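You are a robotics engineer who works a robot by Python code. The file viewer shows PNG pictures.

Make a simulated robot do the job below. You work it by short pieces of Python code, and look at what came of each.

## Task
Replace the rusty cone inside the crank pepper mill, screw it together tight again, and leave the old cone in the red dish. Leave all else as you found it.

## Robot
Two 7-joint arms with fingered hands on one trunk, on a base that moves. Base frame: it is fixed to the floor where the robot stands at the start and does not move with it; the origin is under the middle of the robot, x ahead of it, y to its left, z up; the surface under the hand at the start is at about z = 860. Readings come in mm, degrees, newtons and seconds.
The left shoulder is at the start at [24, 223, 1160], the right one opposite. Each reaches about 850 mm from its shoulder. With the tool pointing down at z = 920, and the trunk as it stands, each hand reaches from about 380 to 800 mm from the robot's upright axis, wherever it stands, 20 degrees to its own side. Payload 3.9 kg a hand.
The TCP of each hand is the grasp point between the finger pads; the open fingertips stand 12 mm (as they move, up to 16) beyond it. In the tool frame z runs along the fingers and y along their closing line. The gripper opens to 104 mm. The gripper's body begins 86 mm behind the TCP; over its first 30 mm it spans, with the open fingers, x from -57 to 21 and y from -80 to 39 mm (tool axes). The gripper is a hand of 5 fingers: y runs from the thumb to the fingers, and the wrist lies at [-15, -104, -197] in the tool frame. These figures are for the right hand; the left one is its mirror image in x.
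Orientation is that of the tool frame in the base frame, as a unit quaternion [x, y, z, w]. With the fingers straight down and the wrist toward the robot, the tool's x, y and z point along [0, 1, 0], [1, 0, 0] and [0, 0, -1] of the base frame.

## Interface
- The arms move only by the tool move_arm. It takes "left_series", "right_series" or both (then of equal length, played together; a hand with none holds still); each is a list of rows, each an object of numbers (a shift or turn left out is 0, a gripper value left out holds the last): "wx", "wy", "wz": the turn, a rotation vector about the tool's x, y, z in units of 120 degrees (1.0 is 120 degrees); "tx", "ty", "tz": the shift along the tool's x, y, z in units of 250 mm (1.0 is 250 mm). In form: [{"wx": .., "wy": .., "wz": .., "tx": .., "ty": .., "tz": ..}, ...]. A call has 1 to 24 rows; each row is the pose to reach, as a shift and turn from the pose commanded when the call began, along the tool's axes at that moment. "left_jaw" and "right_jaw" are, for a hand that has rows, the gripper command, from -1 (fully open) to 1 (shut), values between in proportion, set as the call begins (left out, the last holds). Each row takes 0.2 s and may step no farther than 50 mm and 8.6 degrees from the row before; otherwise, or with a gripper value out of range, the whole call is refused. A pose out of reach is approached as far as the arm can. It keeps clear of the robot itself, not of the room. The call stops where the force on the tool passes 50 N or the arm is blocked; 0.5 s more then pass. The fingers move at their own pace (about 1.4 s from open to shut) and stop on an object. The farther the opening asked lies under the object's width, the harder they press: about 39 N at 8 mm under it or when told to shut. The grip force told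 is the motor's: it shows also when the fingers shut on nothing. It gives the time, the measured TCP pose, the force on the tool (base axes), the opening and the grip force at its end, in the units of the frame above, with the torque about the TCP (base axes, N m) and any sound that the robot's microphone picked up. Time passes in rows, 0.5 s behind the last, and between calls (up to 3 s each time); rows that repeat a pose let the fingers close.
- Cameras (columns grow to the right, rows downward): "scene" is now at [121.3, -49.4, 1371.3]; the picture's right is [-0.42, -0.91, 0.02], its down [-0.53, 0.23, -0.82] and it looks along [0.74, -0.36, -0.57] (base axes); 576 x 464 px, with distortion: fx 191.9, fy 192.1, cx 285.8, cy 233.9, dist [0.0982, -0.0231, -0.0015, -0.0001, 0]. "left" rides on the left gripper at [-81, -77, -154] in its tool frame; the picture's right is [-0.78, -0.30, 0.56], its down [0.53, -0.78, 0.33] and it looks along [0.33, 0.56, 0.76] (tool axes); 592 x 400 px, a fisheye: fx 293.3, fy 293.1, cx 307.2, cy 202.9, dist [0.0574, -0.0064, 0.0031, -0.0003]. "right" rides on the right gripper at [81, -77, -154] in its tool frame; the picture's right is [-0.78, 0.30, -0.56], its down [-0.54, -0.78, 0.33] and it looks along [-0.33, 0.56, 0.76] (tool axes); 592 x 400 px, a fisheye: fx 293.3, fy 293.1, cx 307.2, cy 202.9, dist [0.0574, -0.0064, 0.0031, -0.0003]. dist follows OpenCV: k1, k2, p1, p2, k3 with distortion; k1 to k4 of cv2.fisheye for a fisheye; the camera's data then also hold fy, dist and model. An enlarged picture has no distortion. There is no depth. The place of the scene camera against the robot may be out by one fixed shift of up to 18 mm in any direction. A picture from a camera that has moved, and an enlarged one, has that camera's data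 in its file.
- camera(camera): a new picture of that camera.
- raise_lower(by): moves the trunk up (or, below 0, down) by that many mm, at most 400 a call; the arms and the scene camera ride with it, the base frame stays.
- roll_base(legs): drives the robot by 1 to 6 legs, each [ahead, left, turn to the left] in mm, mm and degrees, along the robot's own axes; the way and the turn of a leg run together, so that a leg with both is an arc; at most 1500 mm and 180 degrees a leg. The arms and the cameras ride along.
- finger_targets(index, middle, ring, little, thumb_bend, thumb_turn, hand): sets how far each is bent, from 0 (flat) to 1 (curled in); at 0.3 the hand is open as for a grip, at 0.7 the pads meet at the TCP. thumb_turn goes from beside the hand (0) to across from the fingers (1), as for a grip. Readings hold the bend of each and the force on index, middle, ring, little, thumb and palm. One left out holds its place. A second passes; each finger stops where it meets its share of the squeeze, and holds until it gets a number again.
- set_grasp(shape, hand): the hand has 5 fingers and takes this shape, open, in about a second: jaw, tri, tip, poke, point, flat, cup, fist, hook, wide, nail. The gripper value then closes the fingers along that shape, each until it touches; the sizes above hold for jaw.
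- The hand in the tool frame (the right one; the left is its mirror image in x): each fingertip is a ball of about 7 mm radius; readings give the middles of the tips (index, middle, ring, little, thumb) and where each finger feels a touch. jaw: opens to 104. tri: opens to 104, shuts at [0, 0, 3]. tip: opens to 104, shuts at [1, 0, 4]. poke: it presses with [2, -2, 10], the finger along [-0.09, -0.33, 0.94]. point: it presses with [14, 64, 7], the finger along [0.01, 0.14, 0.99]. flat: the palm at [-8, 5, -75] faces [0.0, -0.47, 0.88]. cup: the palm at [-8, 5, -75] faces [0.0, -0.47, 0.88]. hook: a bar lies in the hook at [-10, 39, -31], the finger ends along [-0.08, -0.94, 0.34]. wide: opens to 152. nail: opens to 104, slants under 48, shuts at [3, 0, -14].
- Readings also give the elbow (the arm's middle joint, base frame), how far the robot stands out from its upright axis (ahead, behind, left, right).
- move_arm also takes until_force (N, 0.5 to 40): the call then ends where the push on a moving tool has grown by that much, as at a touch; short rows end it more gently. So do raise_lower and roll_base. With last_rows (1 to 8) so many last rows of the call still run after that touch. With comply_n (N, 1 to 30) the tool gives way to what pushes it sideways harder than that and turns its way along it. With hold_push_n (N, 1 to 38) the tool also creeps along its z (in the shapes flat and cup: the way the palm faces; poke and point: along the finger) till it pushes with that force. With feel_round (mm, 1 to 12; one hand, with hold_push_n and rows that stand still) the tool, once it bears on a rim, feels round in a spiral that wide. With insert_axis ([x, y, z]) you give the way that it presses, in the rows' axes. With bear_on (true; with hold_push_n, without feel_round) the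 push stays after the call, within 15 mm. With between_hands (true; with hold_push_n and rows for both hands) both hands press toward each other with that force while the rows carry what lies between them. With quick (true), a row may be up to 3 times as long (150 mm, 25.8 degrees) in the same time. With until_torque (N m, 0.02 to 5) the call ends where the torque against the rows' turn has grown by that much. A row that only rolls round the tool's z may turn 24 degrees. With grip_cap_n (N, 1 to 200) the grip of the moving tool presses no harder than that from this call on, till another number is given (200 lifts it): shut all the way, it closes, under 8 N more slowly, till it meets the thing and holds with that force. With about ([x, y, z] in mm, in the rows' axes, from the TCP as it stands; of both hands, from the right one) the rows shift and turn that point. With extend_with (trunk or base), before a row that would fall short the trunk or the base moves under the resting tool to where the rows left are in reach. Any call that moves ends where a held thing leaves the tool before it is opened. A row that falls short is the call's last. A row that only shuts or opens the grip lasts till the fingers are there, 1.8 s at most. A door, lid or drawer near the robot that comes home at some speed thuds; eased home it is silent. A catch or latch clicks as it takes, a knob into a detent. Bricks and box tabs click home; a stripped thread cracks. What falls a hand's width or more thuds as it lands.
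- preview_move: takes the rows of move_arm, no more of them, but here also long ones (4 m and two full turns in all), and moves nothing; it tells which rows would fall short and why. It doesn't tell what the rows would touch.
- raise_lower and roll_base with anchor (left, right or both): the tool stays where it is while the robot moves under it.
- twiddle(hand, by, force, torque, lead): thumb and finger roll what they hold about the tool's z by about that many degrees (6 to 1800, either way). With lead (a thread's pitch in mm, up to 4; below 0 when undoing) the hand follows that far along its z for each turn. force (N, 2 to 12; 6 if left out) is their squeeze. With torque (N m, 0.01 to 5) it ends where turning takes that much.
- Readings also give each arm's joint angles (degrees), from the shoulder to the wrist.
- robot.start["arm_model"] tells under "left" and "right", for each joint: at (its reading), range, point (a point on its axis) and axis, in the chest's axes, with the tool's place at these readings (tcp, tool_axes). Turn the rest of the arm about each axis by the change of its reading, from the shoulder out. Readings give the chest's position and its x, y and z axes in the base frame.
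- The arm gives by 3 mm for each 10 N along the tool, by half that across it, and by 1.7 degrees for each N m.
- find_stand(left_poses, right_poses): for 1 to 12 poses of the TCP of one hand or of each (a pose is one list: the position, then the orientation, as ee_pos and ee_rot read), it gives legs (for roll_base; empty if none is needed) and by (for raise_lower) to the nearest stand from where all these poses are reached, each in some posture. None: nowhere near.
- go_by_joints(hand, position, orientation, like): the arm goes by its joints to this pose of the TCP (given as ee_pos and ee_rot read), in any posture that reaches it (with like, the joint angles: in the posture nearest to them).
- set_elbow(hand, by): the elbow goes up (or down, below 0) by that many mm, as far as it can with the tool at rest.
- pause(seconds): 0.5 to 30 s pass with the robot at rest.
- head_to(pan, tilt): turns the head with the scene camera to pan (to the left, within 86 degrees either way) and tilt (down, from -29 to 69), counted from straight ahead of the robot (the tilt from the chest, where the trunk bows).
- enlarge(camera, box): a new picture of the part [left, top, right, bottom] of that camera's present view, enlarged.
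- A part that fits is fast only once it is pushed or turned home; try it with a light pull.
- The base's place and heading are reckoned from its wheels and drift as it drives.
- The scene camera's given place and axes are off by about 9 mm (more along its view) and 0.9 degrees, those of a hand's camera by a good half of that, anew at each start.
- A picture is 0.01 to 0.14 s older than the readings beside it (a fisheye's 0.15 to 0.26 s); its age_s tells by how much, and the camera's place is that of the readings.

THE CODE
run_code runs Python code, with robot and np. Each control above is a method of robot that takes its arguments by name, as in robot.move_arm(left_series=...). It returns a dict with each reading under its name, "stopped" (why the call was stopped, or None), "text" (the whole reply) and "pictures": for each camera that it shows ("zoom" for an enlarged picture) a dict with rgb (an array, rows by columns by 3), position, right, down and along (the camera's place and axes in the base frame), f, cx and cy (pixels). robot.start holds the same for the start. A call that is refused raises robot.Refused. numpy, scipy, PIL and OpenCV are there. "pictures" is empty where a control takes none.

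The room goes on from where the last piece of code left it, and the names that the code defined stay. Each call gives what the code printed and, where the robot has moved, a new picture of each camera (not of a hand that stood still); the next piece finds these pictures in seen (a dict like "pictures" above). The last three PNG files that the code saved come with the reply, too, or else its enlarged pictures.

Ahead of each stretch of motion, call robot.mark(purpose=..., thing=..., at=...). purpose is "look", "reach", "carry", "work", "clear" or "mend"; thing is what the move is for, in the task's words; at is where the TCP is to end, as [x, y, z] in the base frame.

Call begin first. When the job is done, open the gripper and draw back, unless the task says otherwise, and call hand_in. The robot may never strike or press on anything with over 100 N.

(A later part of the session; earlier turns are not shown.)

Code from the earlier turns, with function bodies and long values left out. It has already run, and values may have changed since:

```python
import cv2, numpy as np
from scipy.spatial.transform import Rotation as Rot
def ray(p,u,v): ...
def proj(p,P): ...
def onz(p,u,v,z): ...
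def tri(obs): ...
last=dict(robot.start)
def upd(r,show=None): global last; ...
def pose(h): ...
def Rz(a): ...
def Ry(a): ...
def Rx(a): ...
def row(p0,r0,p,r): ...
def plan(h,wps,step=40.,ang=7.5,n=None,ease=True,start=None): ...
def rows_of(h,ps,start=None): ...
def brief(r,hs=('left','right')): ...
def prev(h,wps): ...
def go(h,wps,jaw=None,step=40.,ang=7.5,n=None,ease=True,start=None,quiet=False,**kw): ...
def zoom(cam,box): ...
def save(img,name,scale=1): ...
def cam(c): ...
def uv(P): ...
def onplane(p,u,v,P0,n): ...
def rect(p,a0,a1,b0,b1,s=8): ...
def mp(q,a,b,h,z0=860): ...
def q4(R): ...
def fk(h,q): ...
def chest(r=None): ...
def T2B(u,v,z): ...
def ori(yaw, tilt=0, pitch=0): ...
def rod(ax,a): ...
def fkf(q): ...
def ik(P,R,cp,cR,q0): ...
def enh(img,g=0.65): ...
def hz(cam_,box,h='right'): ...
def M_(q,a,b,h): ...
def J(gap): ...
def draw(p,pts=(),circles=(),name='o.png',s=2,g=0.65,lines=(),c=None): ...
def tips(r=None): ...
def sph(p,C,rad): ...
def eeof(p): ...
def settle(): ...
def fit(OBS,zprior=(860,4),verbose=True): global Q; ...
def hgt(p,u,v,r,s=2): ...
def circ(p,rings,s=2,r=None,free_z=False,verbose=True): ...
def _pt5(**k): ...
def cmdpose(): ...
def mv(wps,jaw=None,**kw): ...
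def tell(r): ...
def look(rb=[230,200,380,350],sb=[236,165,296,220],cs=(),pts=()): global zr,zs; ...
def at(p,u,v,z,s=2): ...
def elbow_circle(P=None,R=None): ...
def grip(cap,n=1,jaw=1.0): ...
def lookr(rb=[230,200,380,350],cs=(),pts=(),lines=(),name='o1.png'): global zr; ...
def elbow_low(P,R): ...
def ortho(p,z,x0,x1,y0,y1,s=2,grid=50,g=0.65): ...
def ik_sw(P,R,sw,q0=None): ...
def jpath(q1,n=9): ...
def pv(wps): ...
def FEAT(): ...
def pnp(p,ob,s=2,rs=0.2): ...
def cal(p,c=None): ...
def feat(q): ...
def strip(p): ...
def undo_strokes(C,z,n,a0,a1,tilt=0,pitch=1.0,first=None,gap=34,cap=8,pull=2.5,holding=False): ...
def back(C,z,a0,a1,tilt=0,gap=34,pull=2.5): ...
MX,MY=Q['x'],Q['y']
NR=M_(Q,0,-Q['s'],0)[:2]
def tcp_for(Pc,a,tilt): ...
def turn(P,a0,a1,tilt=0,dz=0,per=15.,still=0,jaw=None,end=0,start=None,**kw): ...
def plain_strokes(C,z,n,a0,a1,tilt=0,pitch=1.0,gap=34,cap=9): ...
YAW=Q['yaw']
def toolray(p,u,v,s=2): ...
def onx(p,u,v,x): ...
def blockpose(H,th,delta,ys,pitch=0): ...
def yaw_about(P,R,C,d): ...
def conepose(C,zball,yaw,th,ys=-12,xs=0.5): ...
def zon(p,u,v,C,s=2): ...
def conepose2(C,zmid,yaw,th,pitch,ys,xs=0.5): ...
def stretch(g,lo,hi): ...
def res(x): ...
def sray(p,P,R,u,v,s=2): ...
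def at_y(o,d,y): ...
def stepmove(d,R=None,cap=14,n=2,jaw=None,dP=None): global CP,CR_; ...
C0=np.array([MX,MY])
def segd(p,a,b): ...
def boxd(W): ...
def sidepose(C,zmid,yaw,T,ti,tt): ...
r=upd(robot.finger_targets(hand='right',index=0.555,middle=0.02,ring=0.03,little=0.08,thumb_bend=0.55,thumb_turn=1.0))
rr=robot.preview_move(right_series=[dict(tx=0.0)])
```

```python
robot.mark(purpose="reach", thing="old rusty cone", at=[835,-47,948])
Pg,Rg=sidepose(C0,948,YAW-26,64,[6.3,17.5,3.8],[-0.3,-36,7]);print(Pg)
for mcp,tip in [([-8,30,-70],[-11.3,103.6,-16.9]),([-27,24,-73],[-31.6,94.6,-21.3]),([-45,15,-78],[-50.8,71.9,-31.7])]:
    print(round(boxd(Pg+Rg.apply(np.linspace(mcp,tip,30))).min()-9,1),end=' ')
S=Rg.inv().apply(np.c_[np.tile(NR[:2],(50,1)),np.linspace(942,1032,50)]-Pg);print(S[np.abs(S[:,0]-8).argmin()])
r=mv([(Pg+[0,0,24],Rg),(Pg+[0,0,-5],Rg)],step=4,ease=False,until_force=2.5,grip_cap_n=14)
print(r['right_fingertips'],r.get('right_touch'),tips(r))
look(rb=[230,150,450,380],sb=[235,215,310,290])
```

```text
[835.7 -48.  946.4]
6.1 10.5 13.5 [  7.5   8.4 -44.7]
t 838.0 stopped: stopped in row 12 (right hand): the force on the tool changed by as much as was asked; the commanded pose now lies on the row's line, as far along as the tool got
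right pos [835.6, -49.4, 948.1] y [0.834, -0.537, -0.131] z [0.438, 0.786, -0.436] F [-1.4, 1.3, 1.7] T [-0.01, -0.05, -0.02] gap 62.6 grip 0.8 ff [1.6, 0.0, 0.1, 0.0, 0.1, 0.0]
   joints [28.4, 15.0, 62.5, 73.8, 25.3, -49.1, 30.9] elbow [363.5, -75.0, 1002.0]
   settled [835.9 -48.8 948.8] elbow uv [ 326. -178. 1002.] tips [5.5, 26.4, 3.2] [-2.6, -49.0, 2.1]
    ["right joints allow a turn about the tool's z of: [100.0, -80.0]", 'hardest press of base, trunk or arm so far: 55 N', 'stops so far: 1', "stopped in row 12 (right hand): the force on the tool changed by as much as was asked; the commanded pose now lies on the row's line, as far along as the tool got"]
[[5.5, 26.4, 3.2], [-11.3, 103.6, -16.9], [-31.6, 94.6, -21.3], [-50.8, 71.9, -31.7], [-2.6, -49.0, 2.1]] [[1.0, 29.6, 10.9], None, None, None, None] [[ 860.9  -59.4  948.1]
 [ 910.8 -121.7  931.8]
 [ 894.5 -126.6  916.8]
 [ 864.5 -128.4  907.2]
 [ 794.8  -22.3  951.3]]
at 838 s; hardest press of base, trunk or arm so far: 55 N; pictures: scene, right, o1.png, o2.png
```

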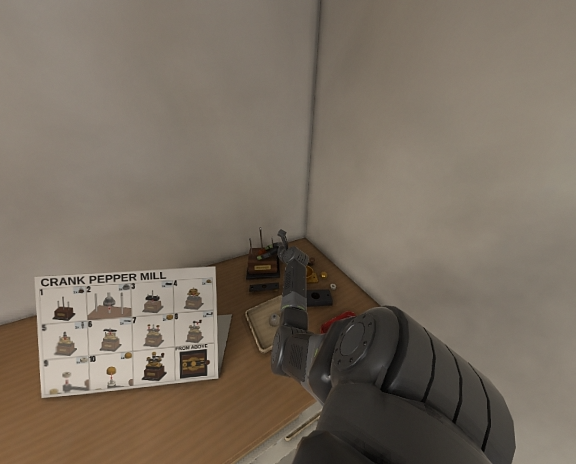

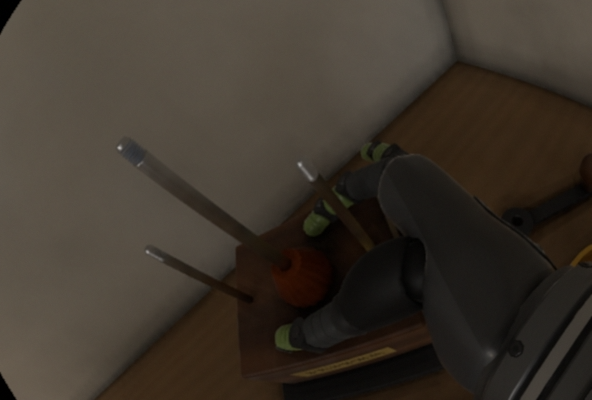

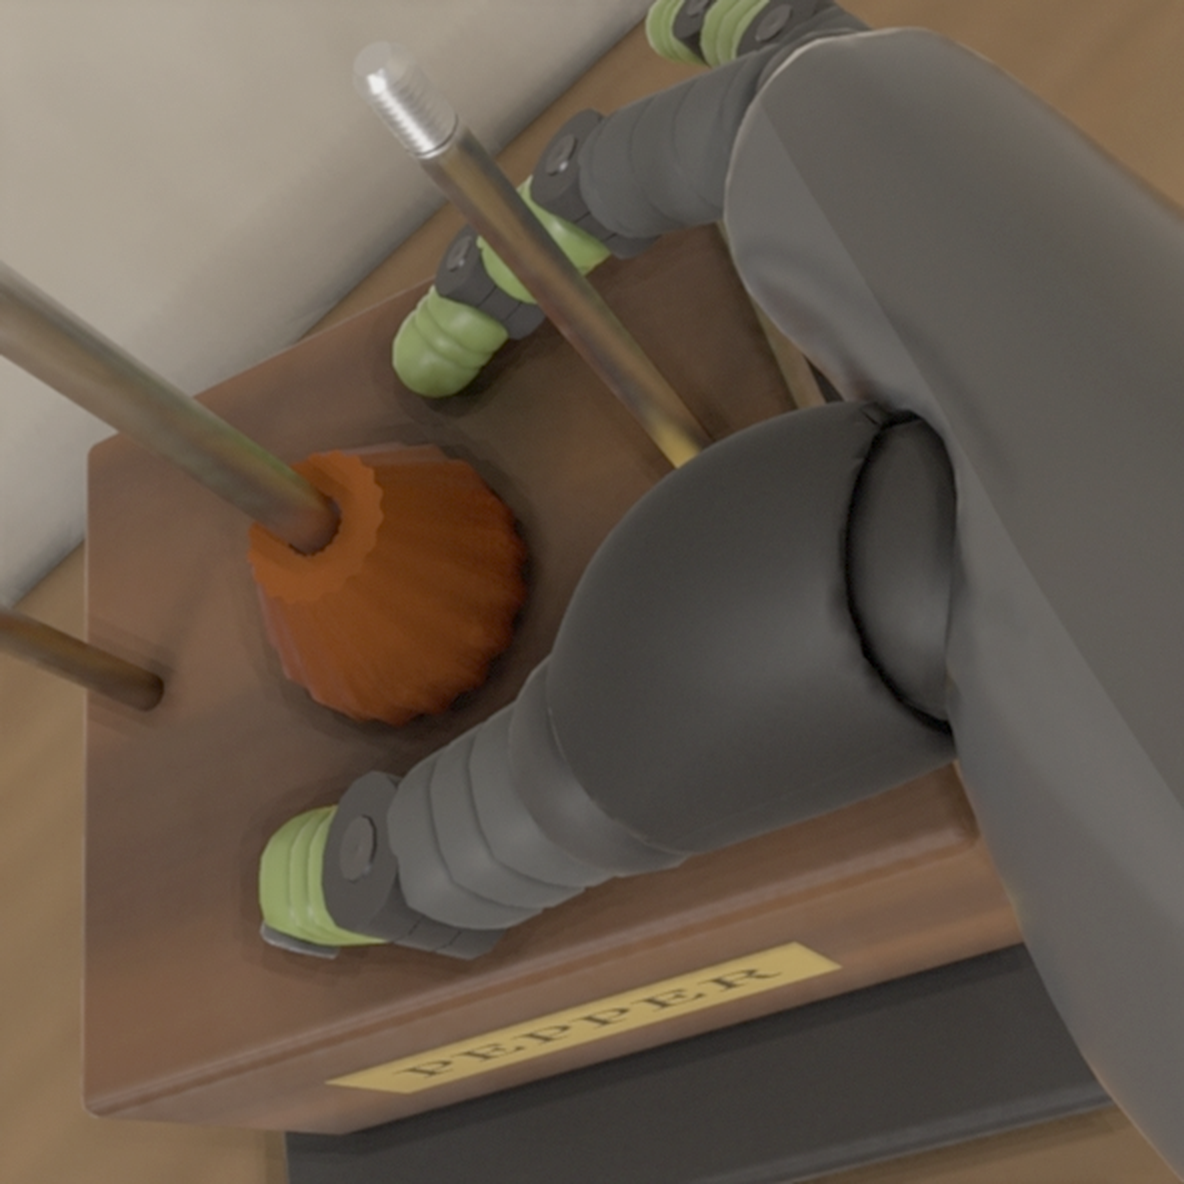

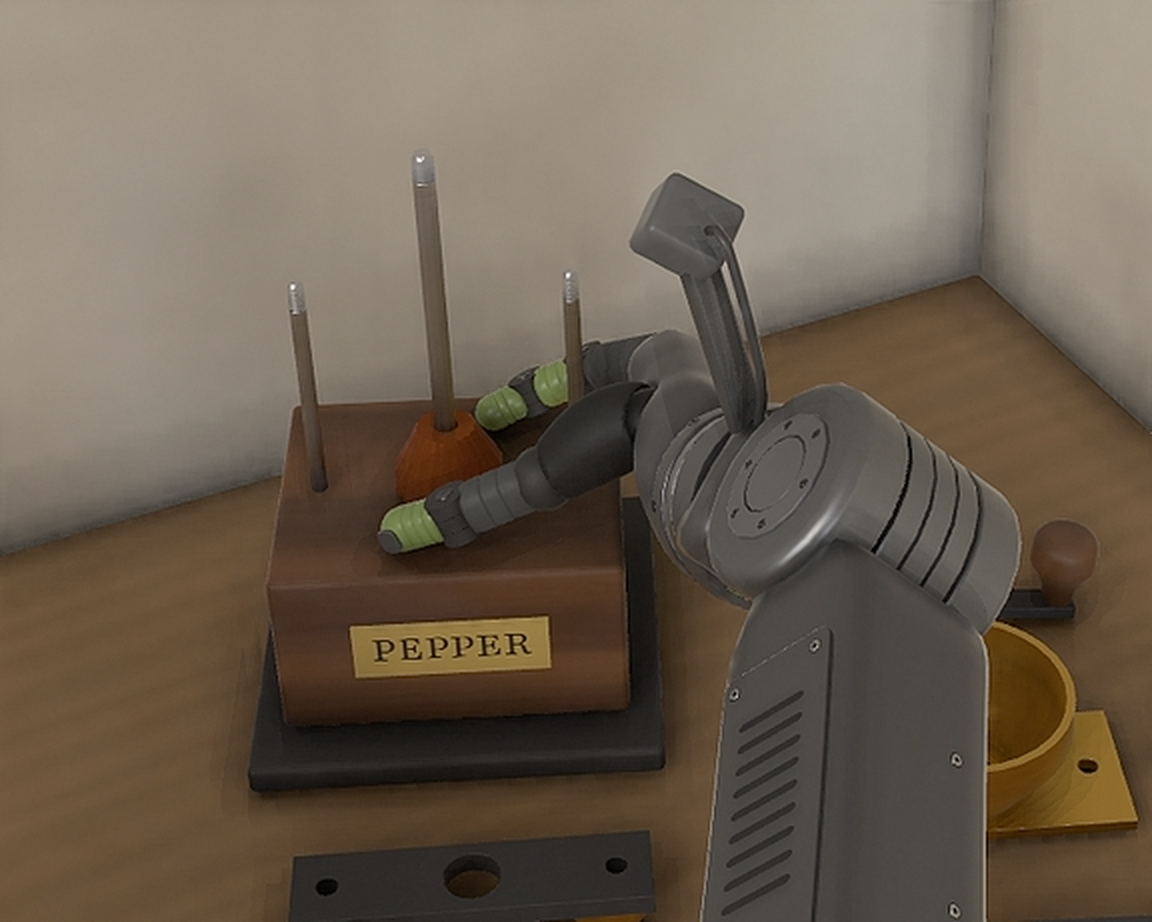

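```python
r=upd(robot.finger_targets(hand='right',index=0.60,thumb_bend=0.66,thumb_turn=1.0))
print(r['time'],r['right_fingertips'],r['right_bend'],r['right_finger forces'],r.get('right_touch'),r['right_ft_force'])
CP,CR_=cmdpose();print(CP)
def rel(r=None):
    r=r or last;P,R=np.array(r['right_ee_pos']),Rot.from_quat(r['right_ee_rot']);t=np.array(r['right_fingertips'])[[0,4]]
    W=R.apply(t)+P;Ry_=Rz(np.degrees(np.arctan2(*(W[0]-W[1])[[1,0]])))
    return np.c_[Ry_.inv().apply(W-[MX,MY,0])[:,:2],W[:,2]]
settle();print(rel())
look(rb=[250,190,390,360],sb=[245,235,290,275])
```

```text
839.5 [[6.5, 21.8, 3.8], [-11.3, 103.6, -16.9], [-31.6, 94.6, -21.3], [-50.8, 71.9, -31.7], [-3.4, -36.5, 5.5]] [0.58, 0.02, 0.03, 0.08, 0.33, 1.0] [0.1, 0.0, 0.1, 0.0, 1.4, 0.1] [None, None, None, None, [-8.6, -40.9, 12.1]] [0.5, -0.2, 1.6]
[835.6 -48.1 946.2]
[[ 31.7  -2.  950.3]
 [-27.4  -2.  948.4]]
at 839 s; hardest press of base, trunk or arm so far: 55 N; pictures: scene, right, o1.png, o2.png
```

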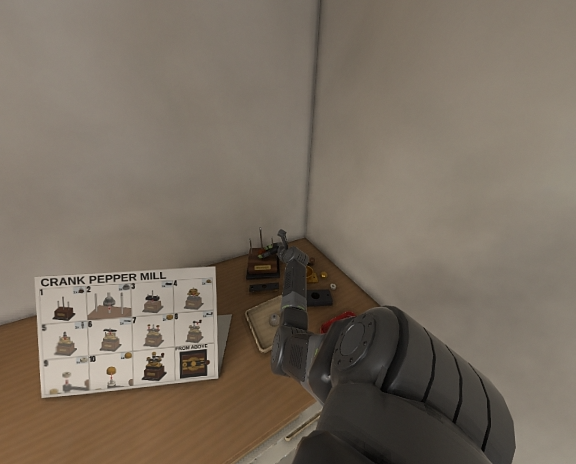

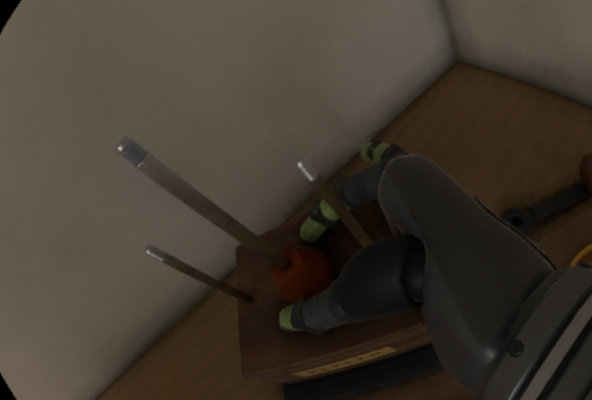

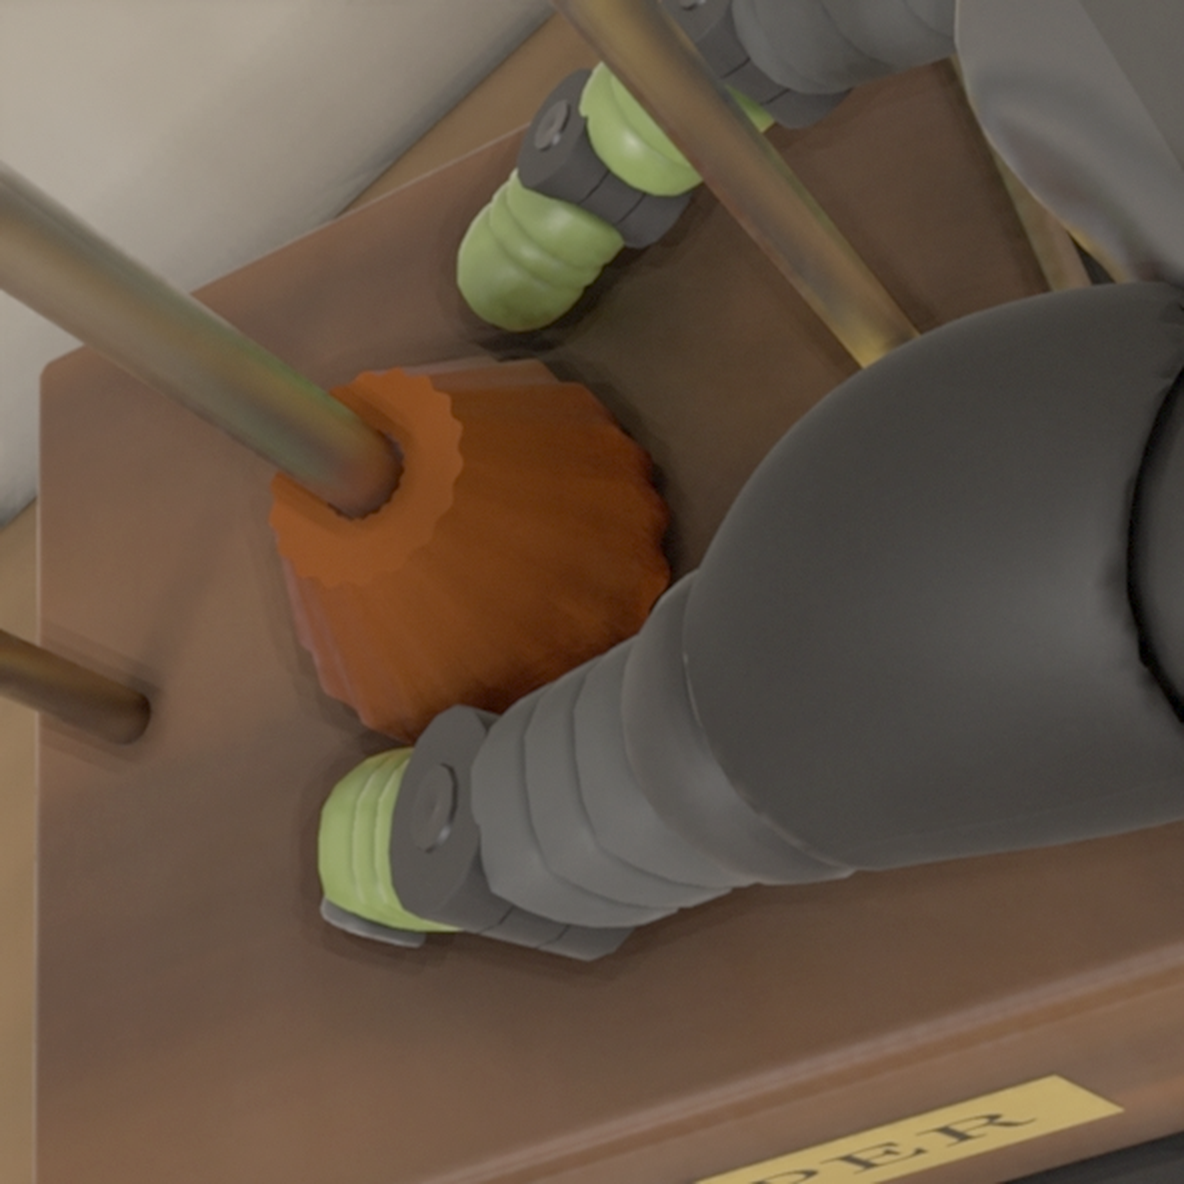

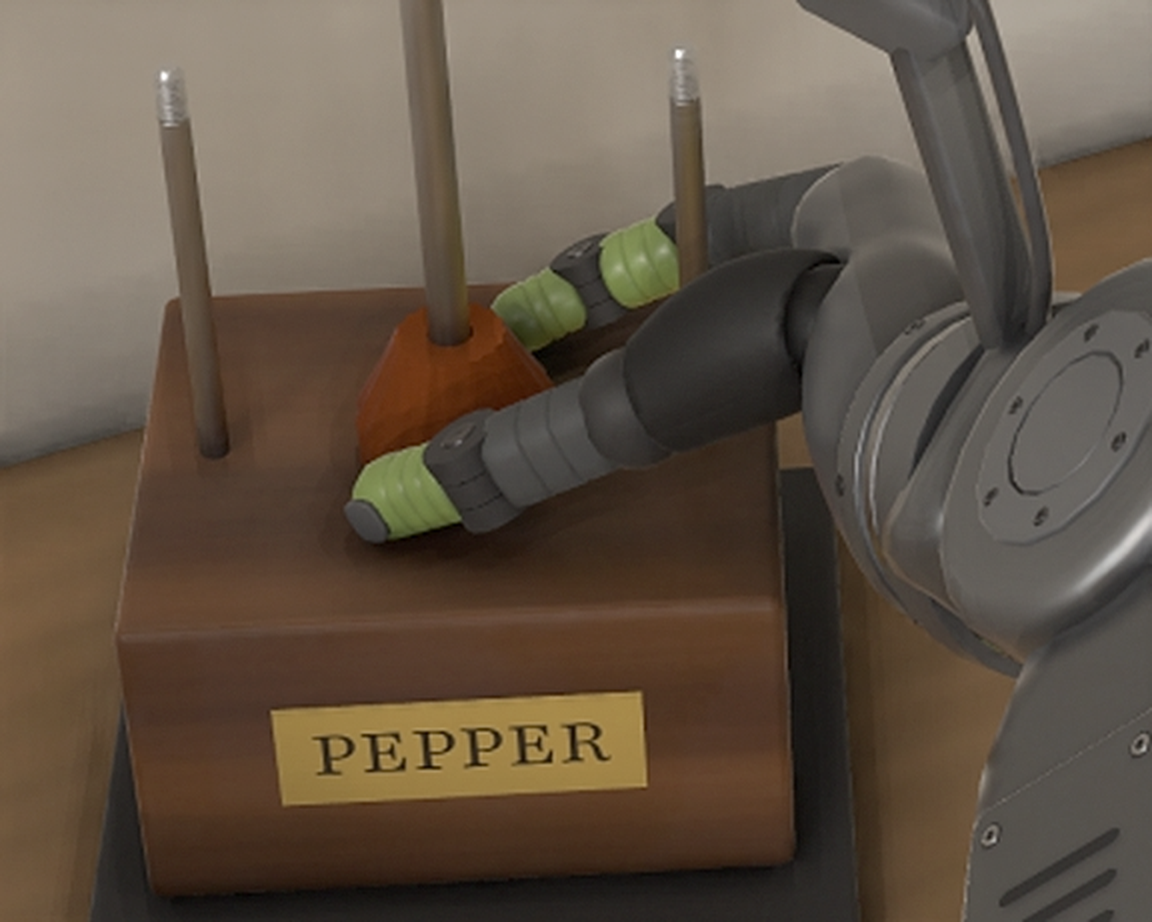

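```python
Pg,Rg=sidepose(C0+1.0*Rz(YAW-28).apply([0,1,0])[:2],944.0,YAW-28,67,[6.5,17.2,4],[-2.0,-36.3,6]);print(Pg,CP,np.degrees((Rg*CR_.inv()).magnitude()))
for mcp,tip in [([-8,30,-70],[-11.3,103.6,-16.9]),([-27,24,-73],[-31.6,94.6,-21.3]),([-45,15,-78],[-50.8,71.9,-31.7])]:
    print(round(boxd(Pg+[0,0,4]+Rg.apply(np.linspace(mcp,tip,30))).min()-9,1),end=' ')
print()
r,F=stepmove(Pg-CP,R=Rg,cap=14,n=2)
settle();print(rel(),r.get('right_touch'),r['right_finger forces'])
```

```text
[836.3 -47.1 942.4] [835.6 -48.1 946.2] 5.097408925475444
7.7 11.0 12.6 
cz 942.4 z 946.0 F [ 0.1 -1.5  4.8] T [0.07, 0.03, -0.05] ff 2.1 2.7 gap 48.9 tips [7.6, 22.6, 4.4] [-4.0, -40.1, 4.9] dn -7.7 -6.8 
[[ 34.5  -1.1 947.3]
 [-29.3  -1.1 946.4]] [[2.5, 23.6, 11.9], None, None, None, [-9.5, -45.3, 11.7]] [2.1, 0.0, 0.0, 0.1, 2.7, 0.1]
at 840 s; hardest press of base, trunk or arm so far: 55 N; pictures: scene, right
```

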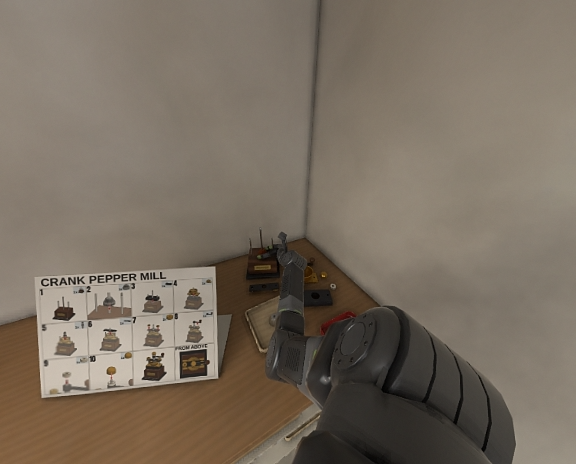

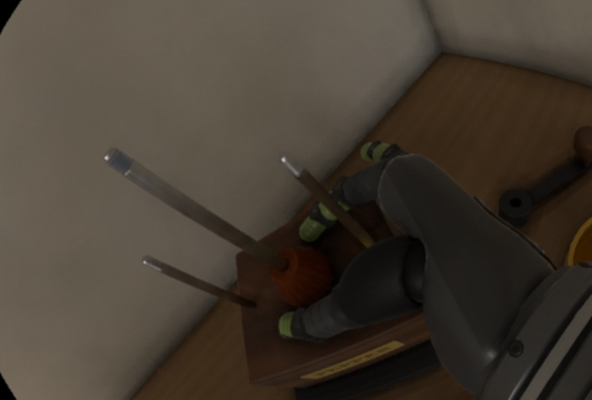

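```python
def fr(r):
    upd(r);t=np.array(r['right_fingertips']);c=r.get('right_touch') or [None]*5;R=Rot.from_quat(r['right_ee_rot'])
    print(r['time'],'F',r['right_ft_force'],'ff',r['right_finger forces'],'tips',t[0],t[4],'bend',r['right_bend'],'n',[None if c[i] is None else np.round(R.apply(np.array(c[i])-t[i]),1) for i in (0,4)])
    return r
fr(robot.finger_targets(hand='right',index=0.72,thumb_bend=0.74,thumb_turn=1.0))
fr(robot.pause(seconds=0.8))
settle();print(rel())
look(rb=[250,190,390,360],sb=[245,235,290,275])
```

```text
841.8 F [0.7, -0.8, 2.3] ff [2.5, 0.1, 0.1, 0.0, 0.0, 0.0] tips [ 8.  17.5  4.9] [ -2.6 -48.4   4.2] bend [0.61, 0.02, 0.03, 0.08, 0.11, 1.0] n [array([ 4.6,  4.5, -6.7]), None]
842.6 F [-0.3, -0.8, 2.5] ff [2.6, 0.0, 0.0, 0.0, 0.0, 0.1] tips [ 8.  17.7  4.5] [ -2.4 -49.8   2.5] bend [0.61, 0.02, 0.03, 0.08, 0.11, 1.0] n [array([ 2.7,  5.1, -5.9]), None]
[[ 28.8  -1.3 945.9]
 [-39.5  -1.3 947.7]]
at 843 s; hardest press of base, trunk or arm so far: 55 N; pictures: scene, right, o1.png, o2.png
```

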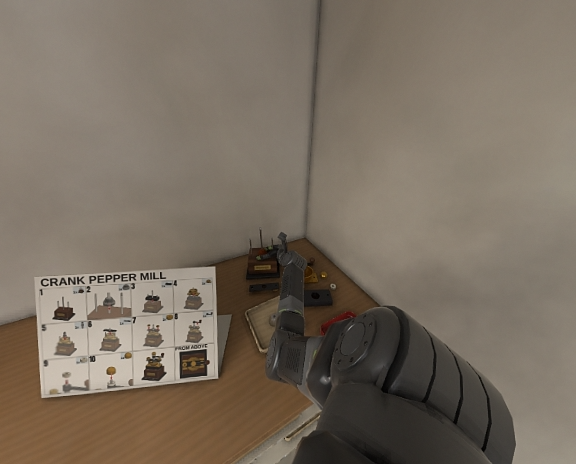

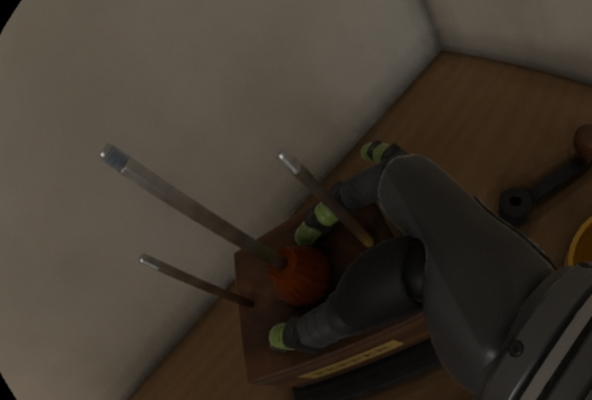

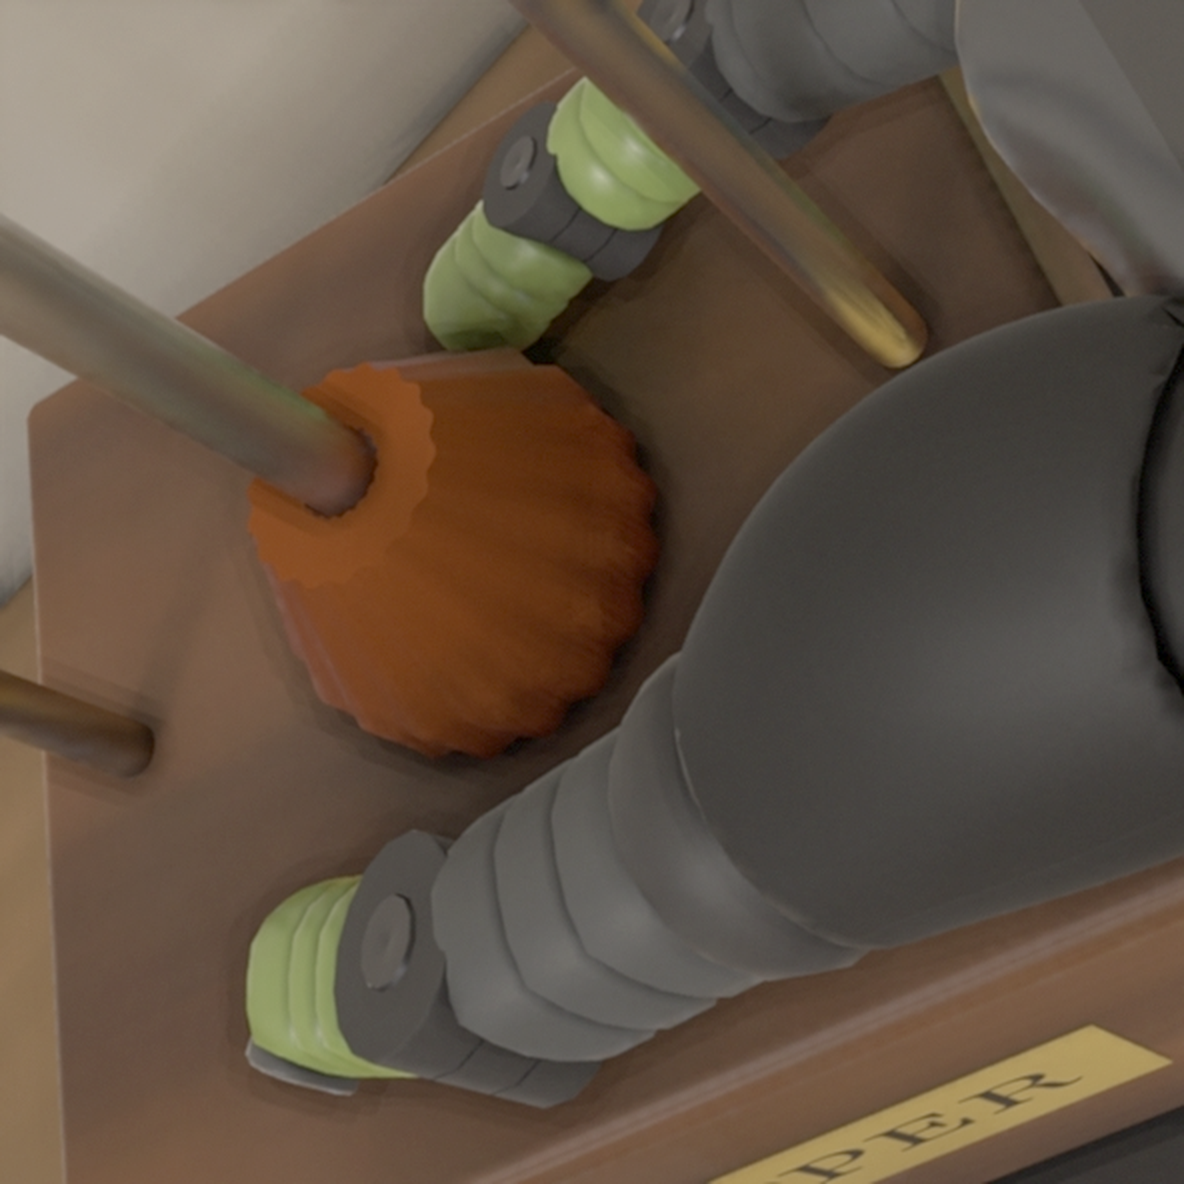

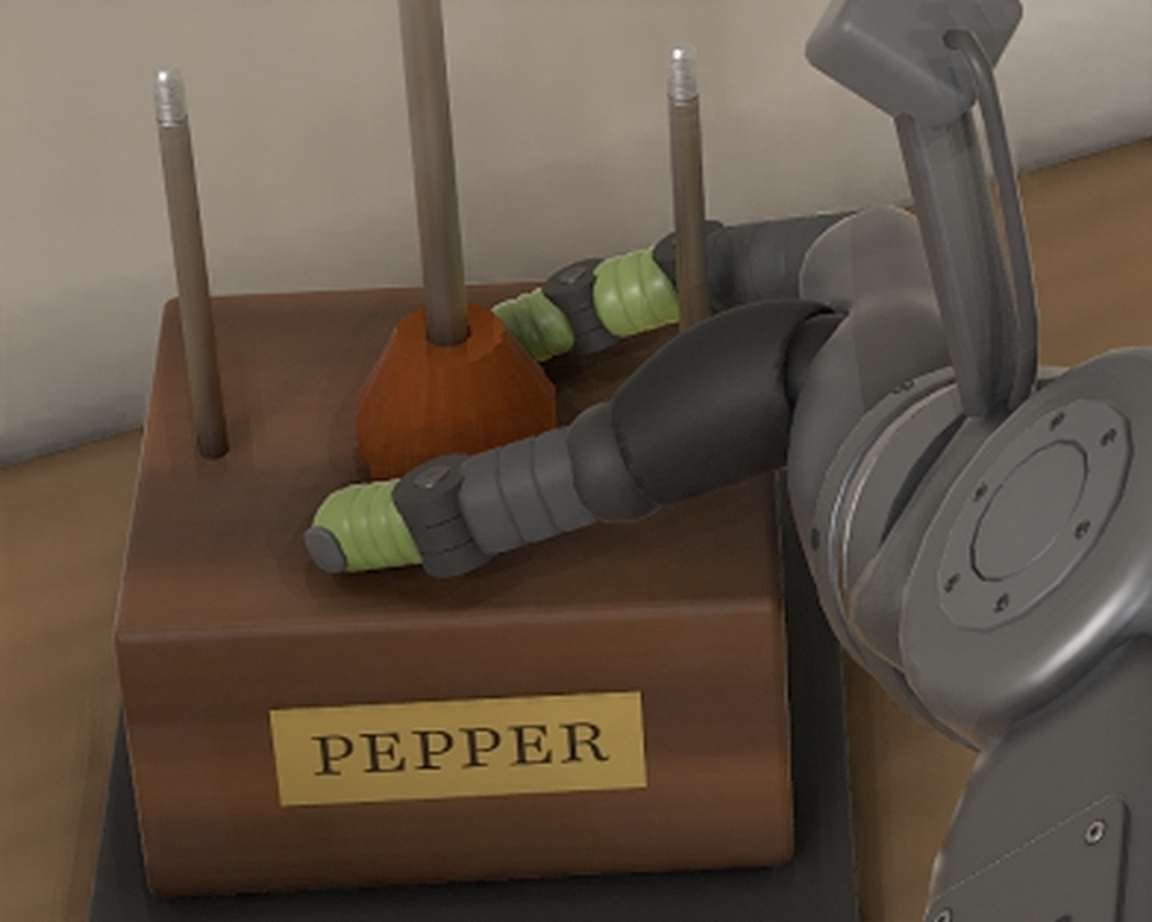

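```python
fr(robot.finger_targets(hand='right',thumb_bend=0.68,thumb_turn=1.0))
print(last['text'])
```

```text
843.9 F [-2.6, 1.5, 4.9] ff [3.4, 0.0, 0.0, 0.0, 10.9, 0.0] tips [ 9.7 18.5  5.8] [ -0.9 -31.3   7.3] bend [0.59, 0.02, 0.03, 0.08, 0.1, 1.0] n [array([-3.8,  2.5, -0.5]), array([-0.1,  0.7, -3.6])]
time: 843.9
left_ee_pos: [282.0, 427.7, 1162.9]
left_ee_rot: [0.577, 0.817, -0.002, 0.0]
left_ft_force: [0.7, -0.7, -0.2]
left_mean force: [-0.04, 0.1, -0.15]
left_wrist_torque: [0.01, 0.01, -0.01]
left_finger_gap: 103.7
left_grasp_force: 0.0
left_shape: jaw
left_bend: [0.3, 0.3, 0.3, 0.3, 0.3, 0.97]
left_finger forces: [0.1, 0.0, 0.0, 0.0, 0.0, 0.0]
left_fingertips: [[-7.0, 57.3, 3.0], [11.2, 58.1, 3.5], [27.0, 60.4, -0.9], [43.6, 57.1, -19.8], [0.5, -59.4, 1.8]]
left_joint angles: [71.9, 26.5, -49.2, 103.5, 57.9, -93.4, 30.5]
left_elbow: [-69.5, 467.4, 1193.1]
right_ee_pos: [833.5, -45.2, 944.7]
right_ee_rot: [0.761, 0.335, 0.459, -0.312]
right_ft_force: [-2.6, 1.5, 4.9]
right_mean force: [-0.5, -0.59, 3.44]
right_wrist_torque: [0.16, 0.19, 0.04]
right_finger_gap: 35.6
right_grasp_force: 7.3
right_shape: fingers
right_bend: [0.59, 0.02, 0.03, 0.08, 0.1, 1.0]
right_finger forces: [3.4, 0.0, 0.0, 0.0, 10.9, 0.0]
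right_fingertips: [[9.7, 18.5, 5.8], [-11.3, 103.6, -16.9], [-31.6, 94.6, -21.3], [-50.8, 71.9, -31.7], [-0.9, -31.3, 7.3]]
right_touch: [[8.5, 14.1, 6.1], -, -, -, [-4.0, -31.2, 9.2]]
right_joint angles: [29.1, 12.5, 64.3, 74.5, 24.3, -46.2, 33.4]
right_elbow: [354.8, -63.9, 1001.0]
trunk travel left (down, up): [-387.0, 4.0]
robot x, y, heading: [10.9, 9.6, 49.5]
stands out: [577.0, 304.0, 431.0, 775.0]
chest position: [-10.1, -14.6, 1272.7]
chest axes: [[0.6501, 0.7599, -0.0008], [-0.7599, 0.6501, -0.0003], [0.0003, 0.0008, 1.0]]
head pan, tilt: [-60.1, 32.0]
hardest press of base, trunk or arm so far: 55 N
stops so far: 1
at 844 s; hardest press of base, trunk or arm so far: 55 N; pictures: scene, right
```

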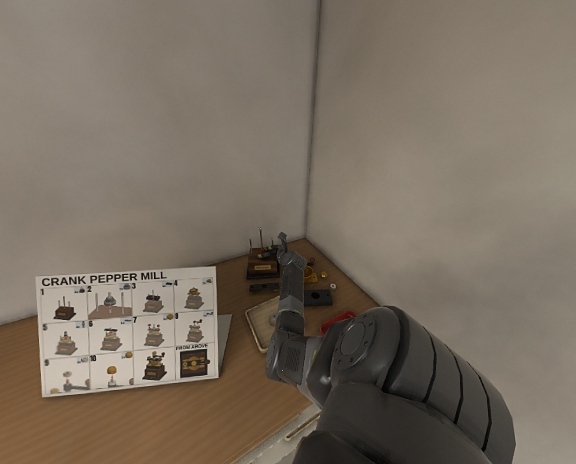

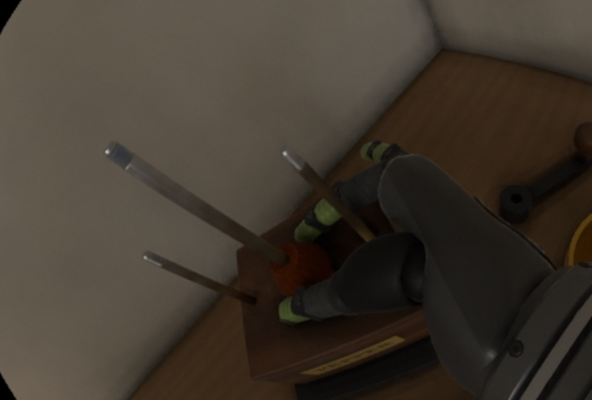

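```python
settle();print(rel())
look(rb=[250,190,390,360],sb=[245,235,290,275])
```

```text
[[ 25.3   1.3 948.2]
 [-25.6   1.3 946.1]]
at 844 s; hardest press of base, trunk or arm so far: 55 N; pictures: o1.png, o2.png
```

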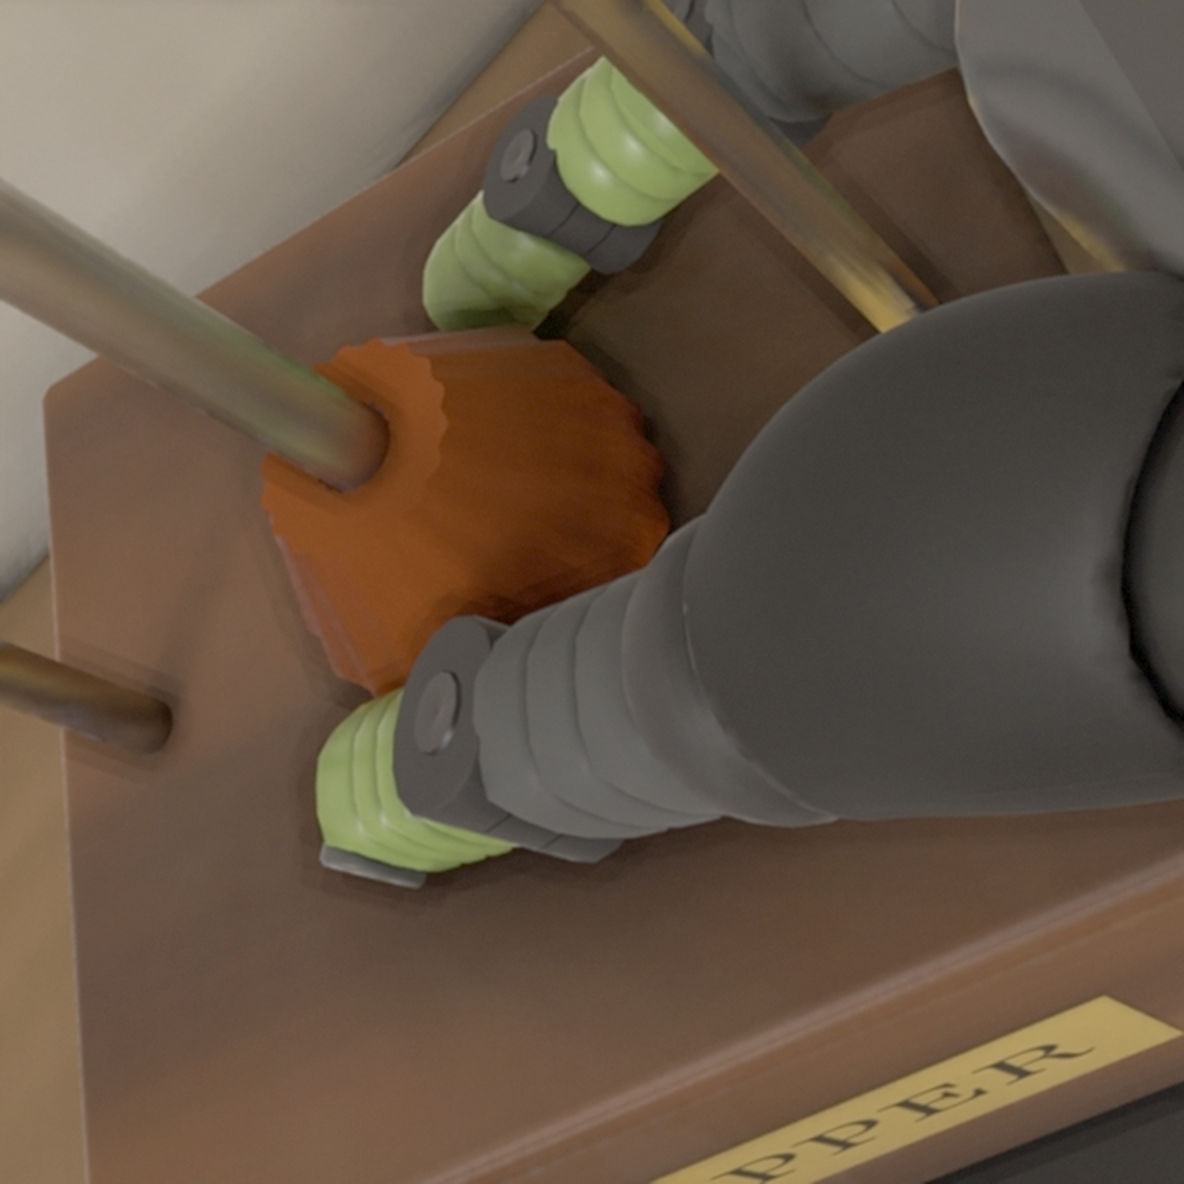

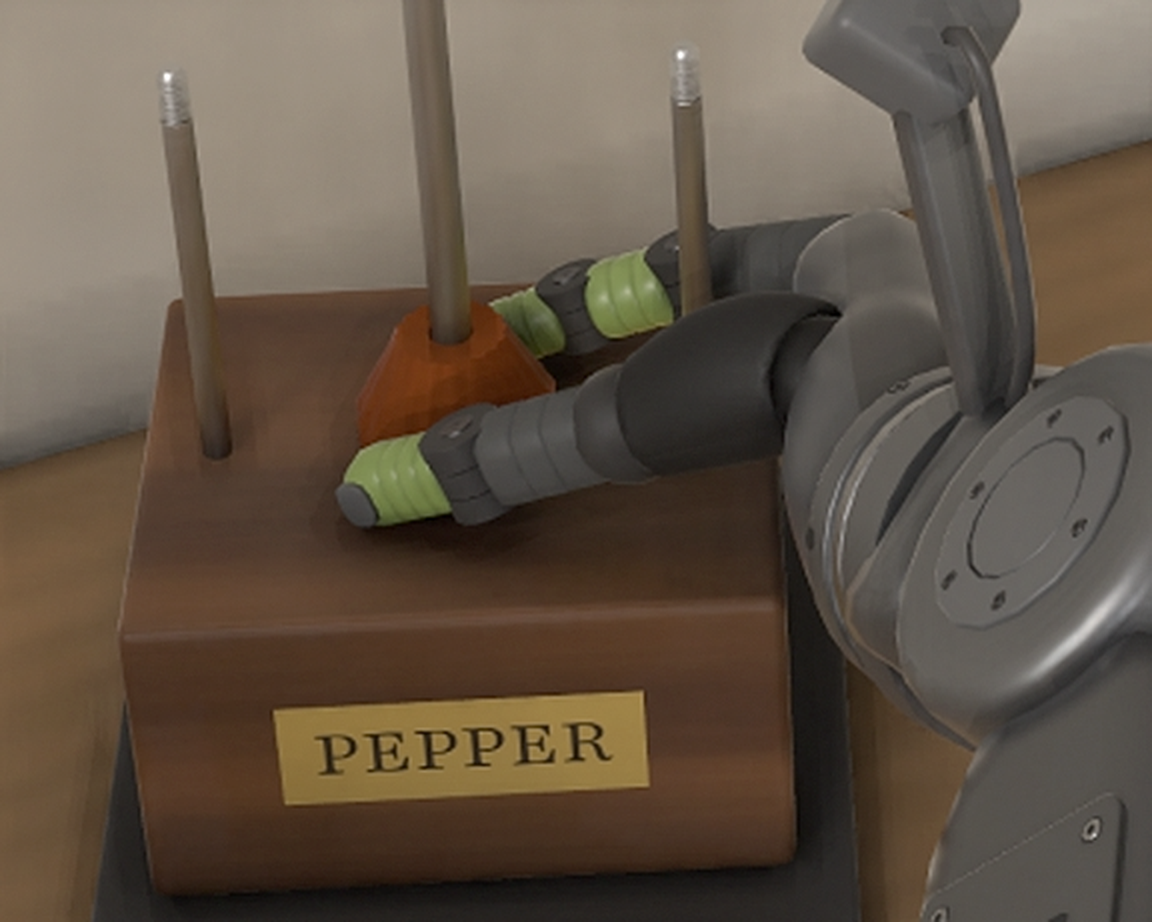

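```python
eh=Rz(YAW-28).apply([0,1,0]);yh=Rz(YAW-28).apply([1,0,0])
Q=Rot.from_rotvec(np.radians(2.5)*eh);piv=CP+CR_.apply([-0.9,-31.3,7.3])
P2=piv+Q.apply(CP-piv)
r,F=stepmove(P2-CP,R=Q*CR_,cap=18,n=2)
fr(r);settle();print(rel())
fr(robot.finger_targets(hand='right',index=0.71))
settle();print(rel());print('side y,e',np.array(last['right_ft_force'])@yh,np.array(last['right_ft_force'])@eh,last.get('right_mean force'))
```

```text
cz 941.0 z 944.6 F [-2.3  1.7  6.7] T [0.1, 0.07, 0.01] ff 5.8 10.5 gap 34.9 tips [9.7, 18.5, 5.8] [-2.4, -29.5, 6.4] dn -2.4 -2.4 
844.9 F [-2.3, 1.7, 6.7] ff [5.8, 0.1, 0.0, 0.0, 10.5, 0.1] tips [ 9.7 18.5  5.8] [ -2.4 -29.5   6.4] bend [0.59, 0.02, 0.03, 0.08, 0.05, 1.0] n [array([-1.7,  2.5, -2.4]), array([-1.1,  0.3, -2.4])]
[[ 25.8   3.4 948.1]
 [-23.7   3.4 946.7]]
846.0 F [-0.9, 0.9, 8.6] ff [8.0, 0.0, 0.1, 0.0, 9.2, 0.1] tips [ 8.1 18.   6.3] [ -2.7 -30.1   6.2] bend [0.59, 0.02, 0.03, 0.08, 0.04, 1.0] n [array([-0.3,  2.9, -4.2]), array([-0.1, -2.5, -0.5])]
[[ 26.5   0.7 947.1]
 [-22.8   0.7 947. ]]
side y,e -1.2525329669825398 0.22618834324941725 [-0.86, 2.12, 8.14]
at 846 s; hardest press of base, trunk or arm so far: 55 N; pictures: scene
```

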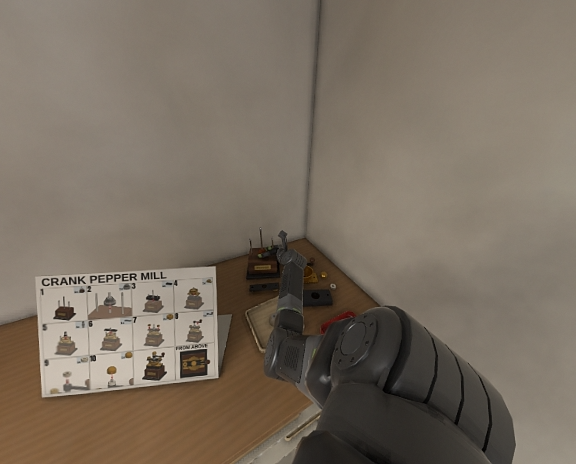

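```python
robot.mark(purpose="carry", thing="old rusty cone", at=[835,-47,1100])
def st2(d,R=None,cap=18,n=2):
    r,F=stepmove(d,R=R,cap=cap,n=n);Fm=np.array(r.get('right_mean force') or F)
    print('      side y %.1f e %.1f z %.1f'%(Fm@yh,Fm@eh,Fm[2]),'bend',r['right_bend']);return r,Fm
r,F=st2(-0.7*yh+[0,0,6])
r,F=st2(0.3*(F@yh)*yh+0.3*(F@eh)*eh+[0,0,4])
r,F=st2(0.3*(F@yh)*yh+0.3*(F@eh)*eh+[0,0,4])
settle();print(rel())
look(rb=[250,190,390,360],sb=[245,235,290,275])
```

```text
cz 947.0 z 947.9 F [-0.3  2.3  2.1] T [0.02, 0.0, 0.01] ff 7.1 7.9 gap 33.0 tips [6.7, 19.0, 6.4] [-2.8, -28.3, 7.0] dn -2.2 1.3 
      side y -1.6 e 1.7 z 2.1 bend [0.59, 0.02, 0.03, 0.08, 0.33, 1.0]
cz 951.0 z 950.6 F [-1.   1.7 -2.9] T [-0.04, -0.05, -0.01] ff 5.5 7.4 gap 32.0 tips [5.7, 17.4, 6.4] [-3.6, -27.8, 6.0] dn 0.4 0.3 
      side y -1.8 e 0.8 z -2.9 bend [0.6, 0.02, 0.03, 0.08, 0.06, 1.0]
cz 955.0 z 954.7 F [-0.7  2.3 -2.5] T [0.0, -0.01, 0.01] ff 5.5 7.4 gap 32.0 tips [5.7, 17.4, 6.4] [-3.6, -27.8, 6.0] dn 0.1 0.3 
      side y -1.9 e 1.5 z -2.5 bend [0.6, 0.02, 0.03, 0.08, 0.06, 1.0]
[[ 24.9   2.7 952.6]
 [-21.3   2.7 953.5]]
at 849 s; hardest press of base, trunk or arm so far: 55 N; pictures: scene, right, o1.png, o2.png
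```

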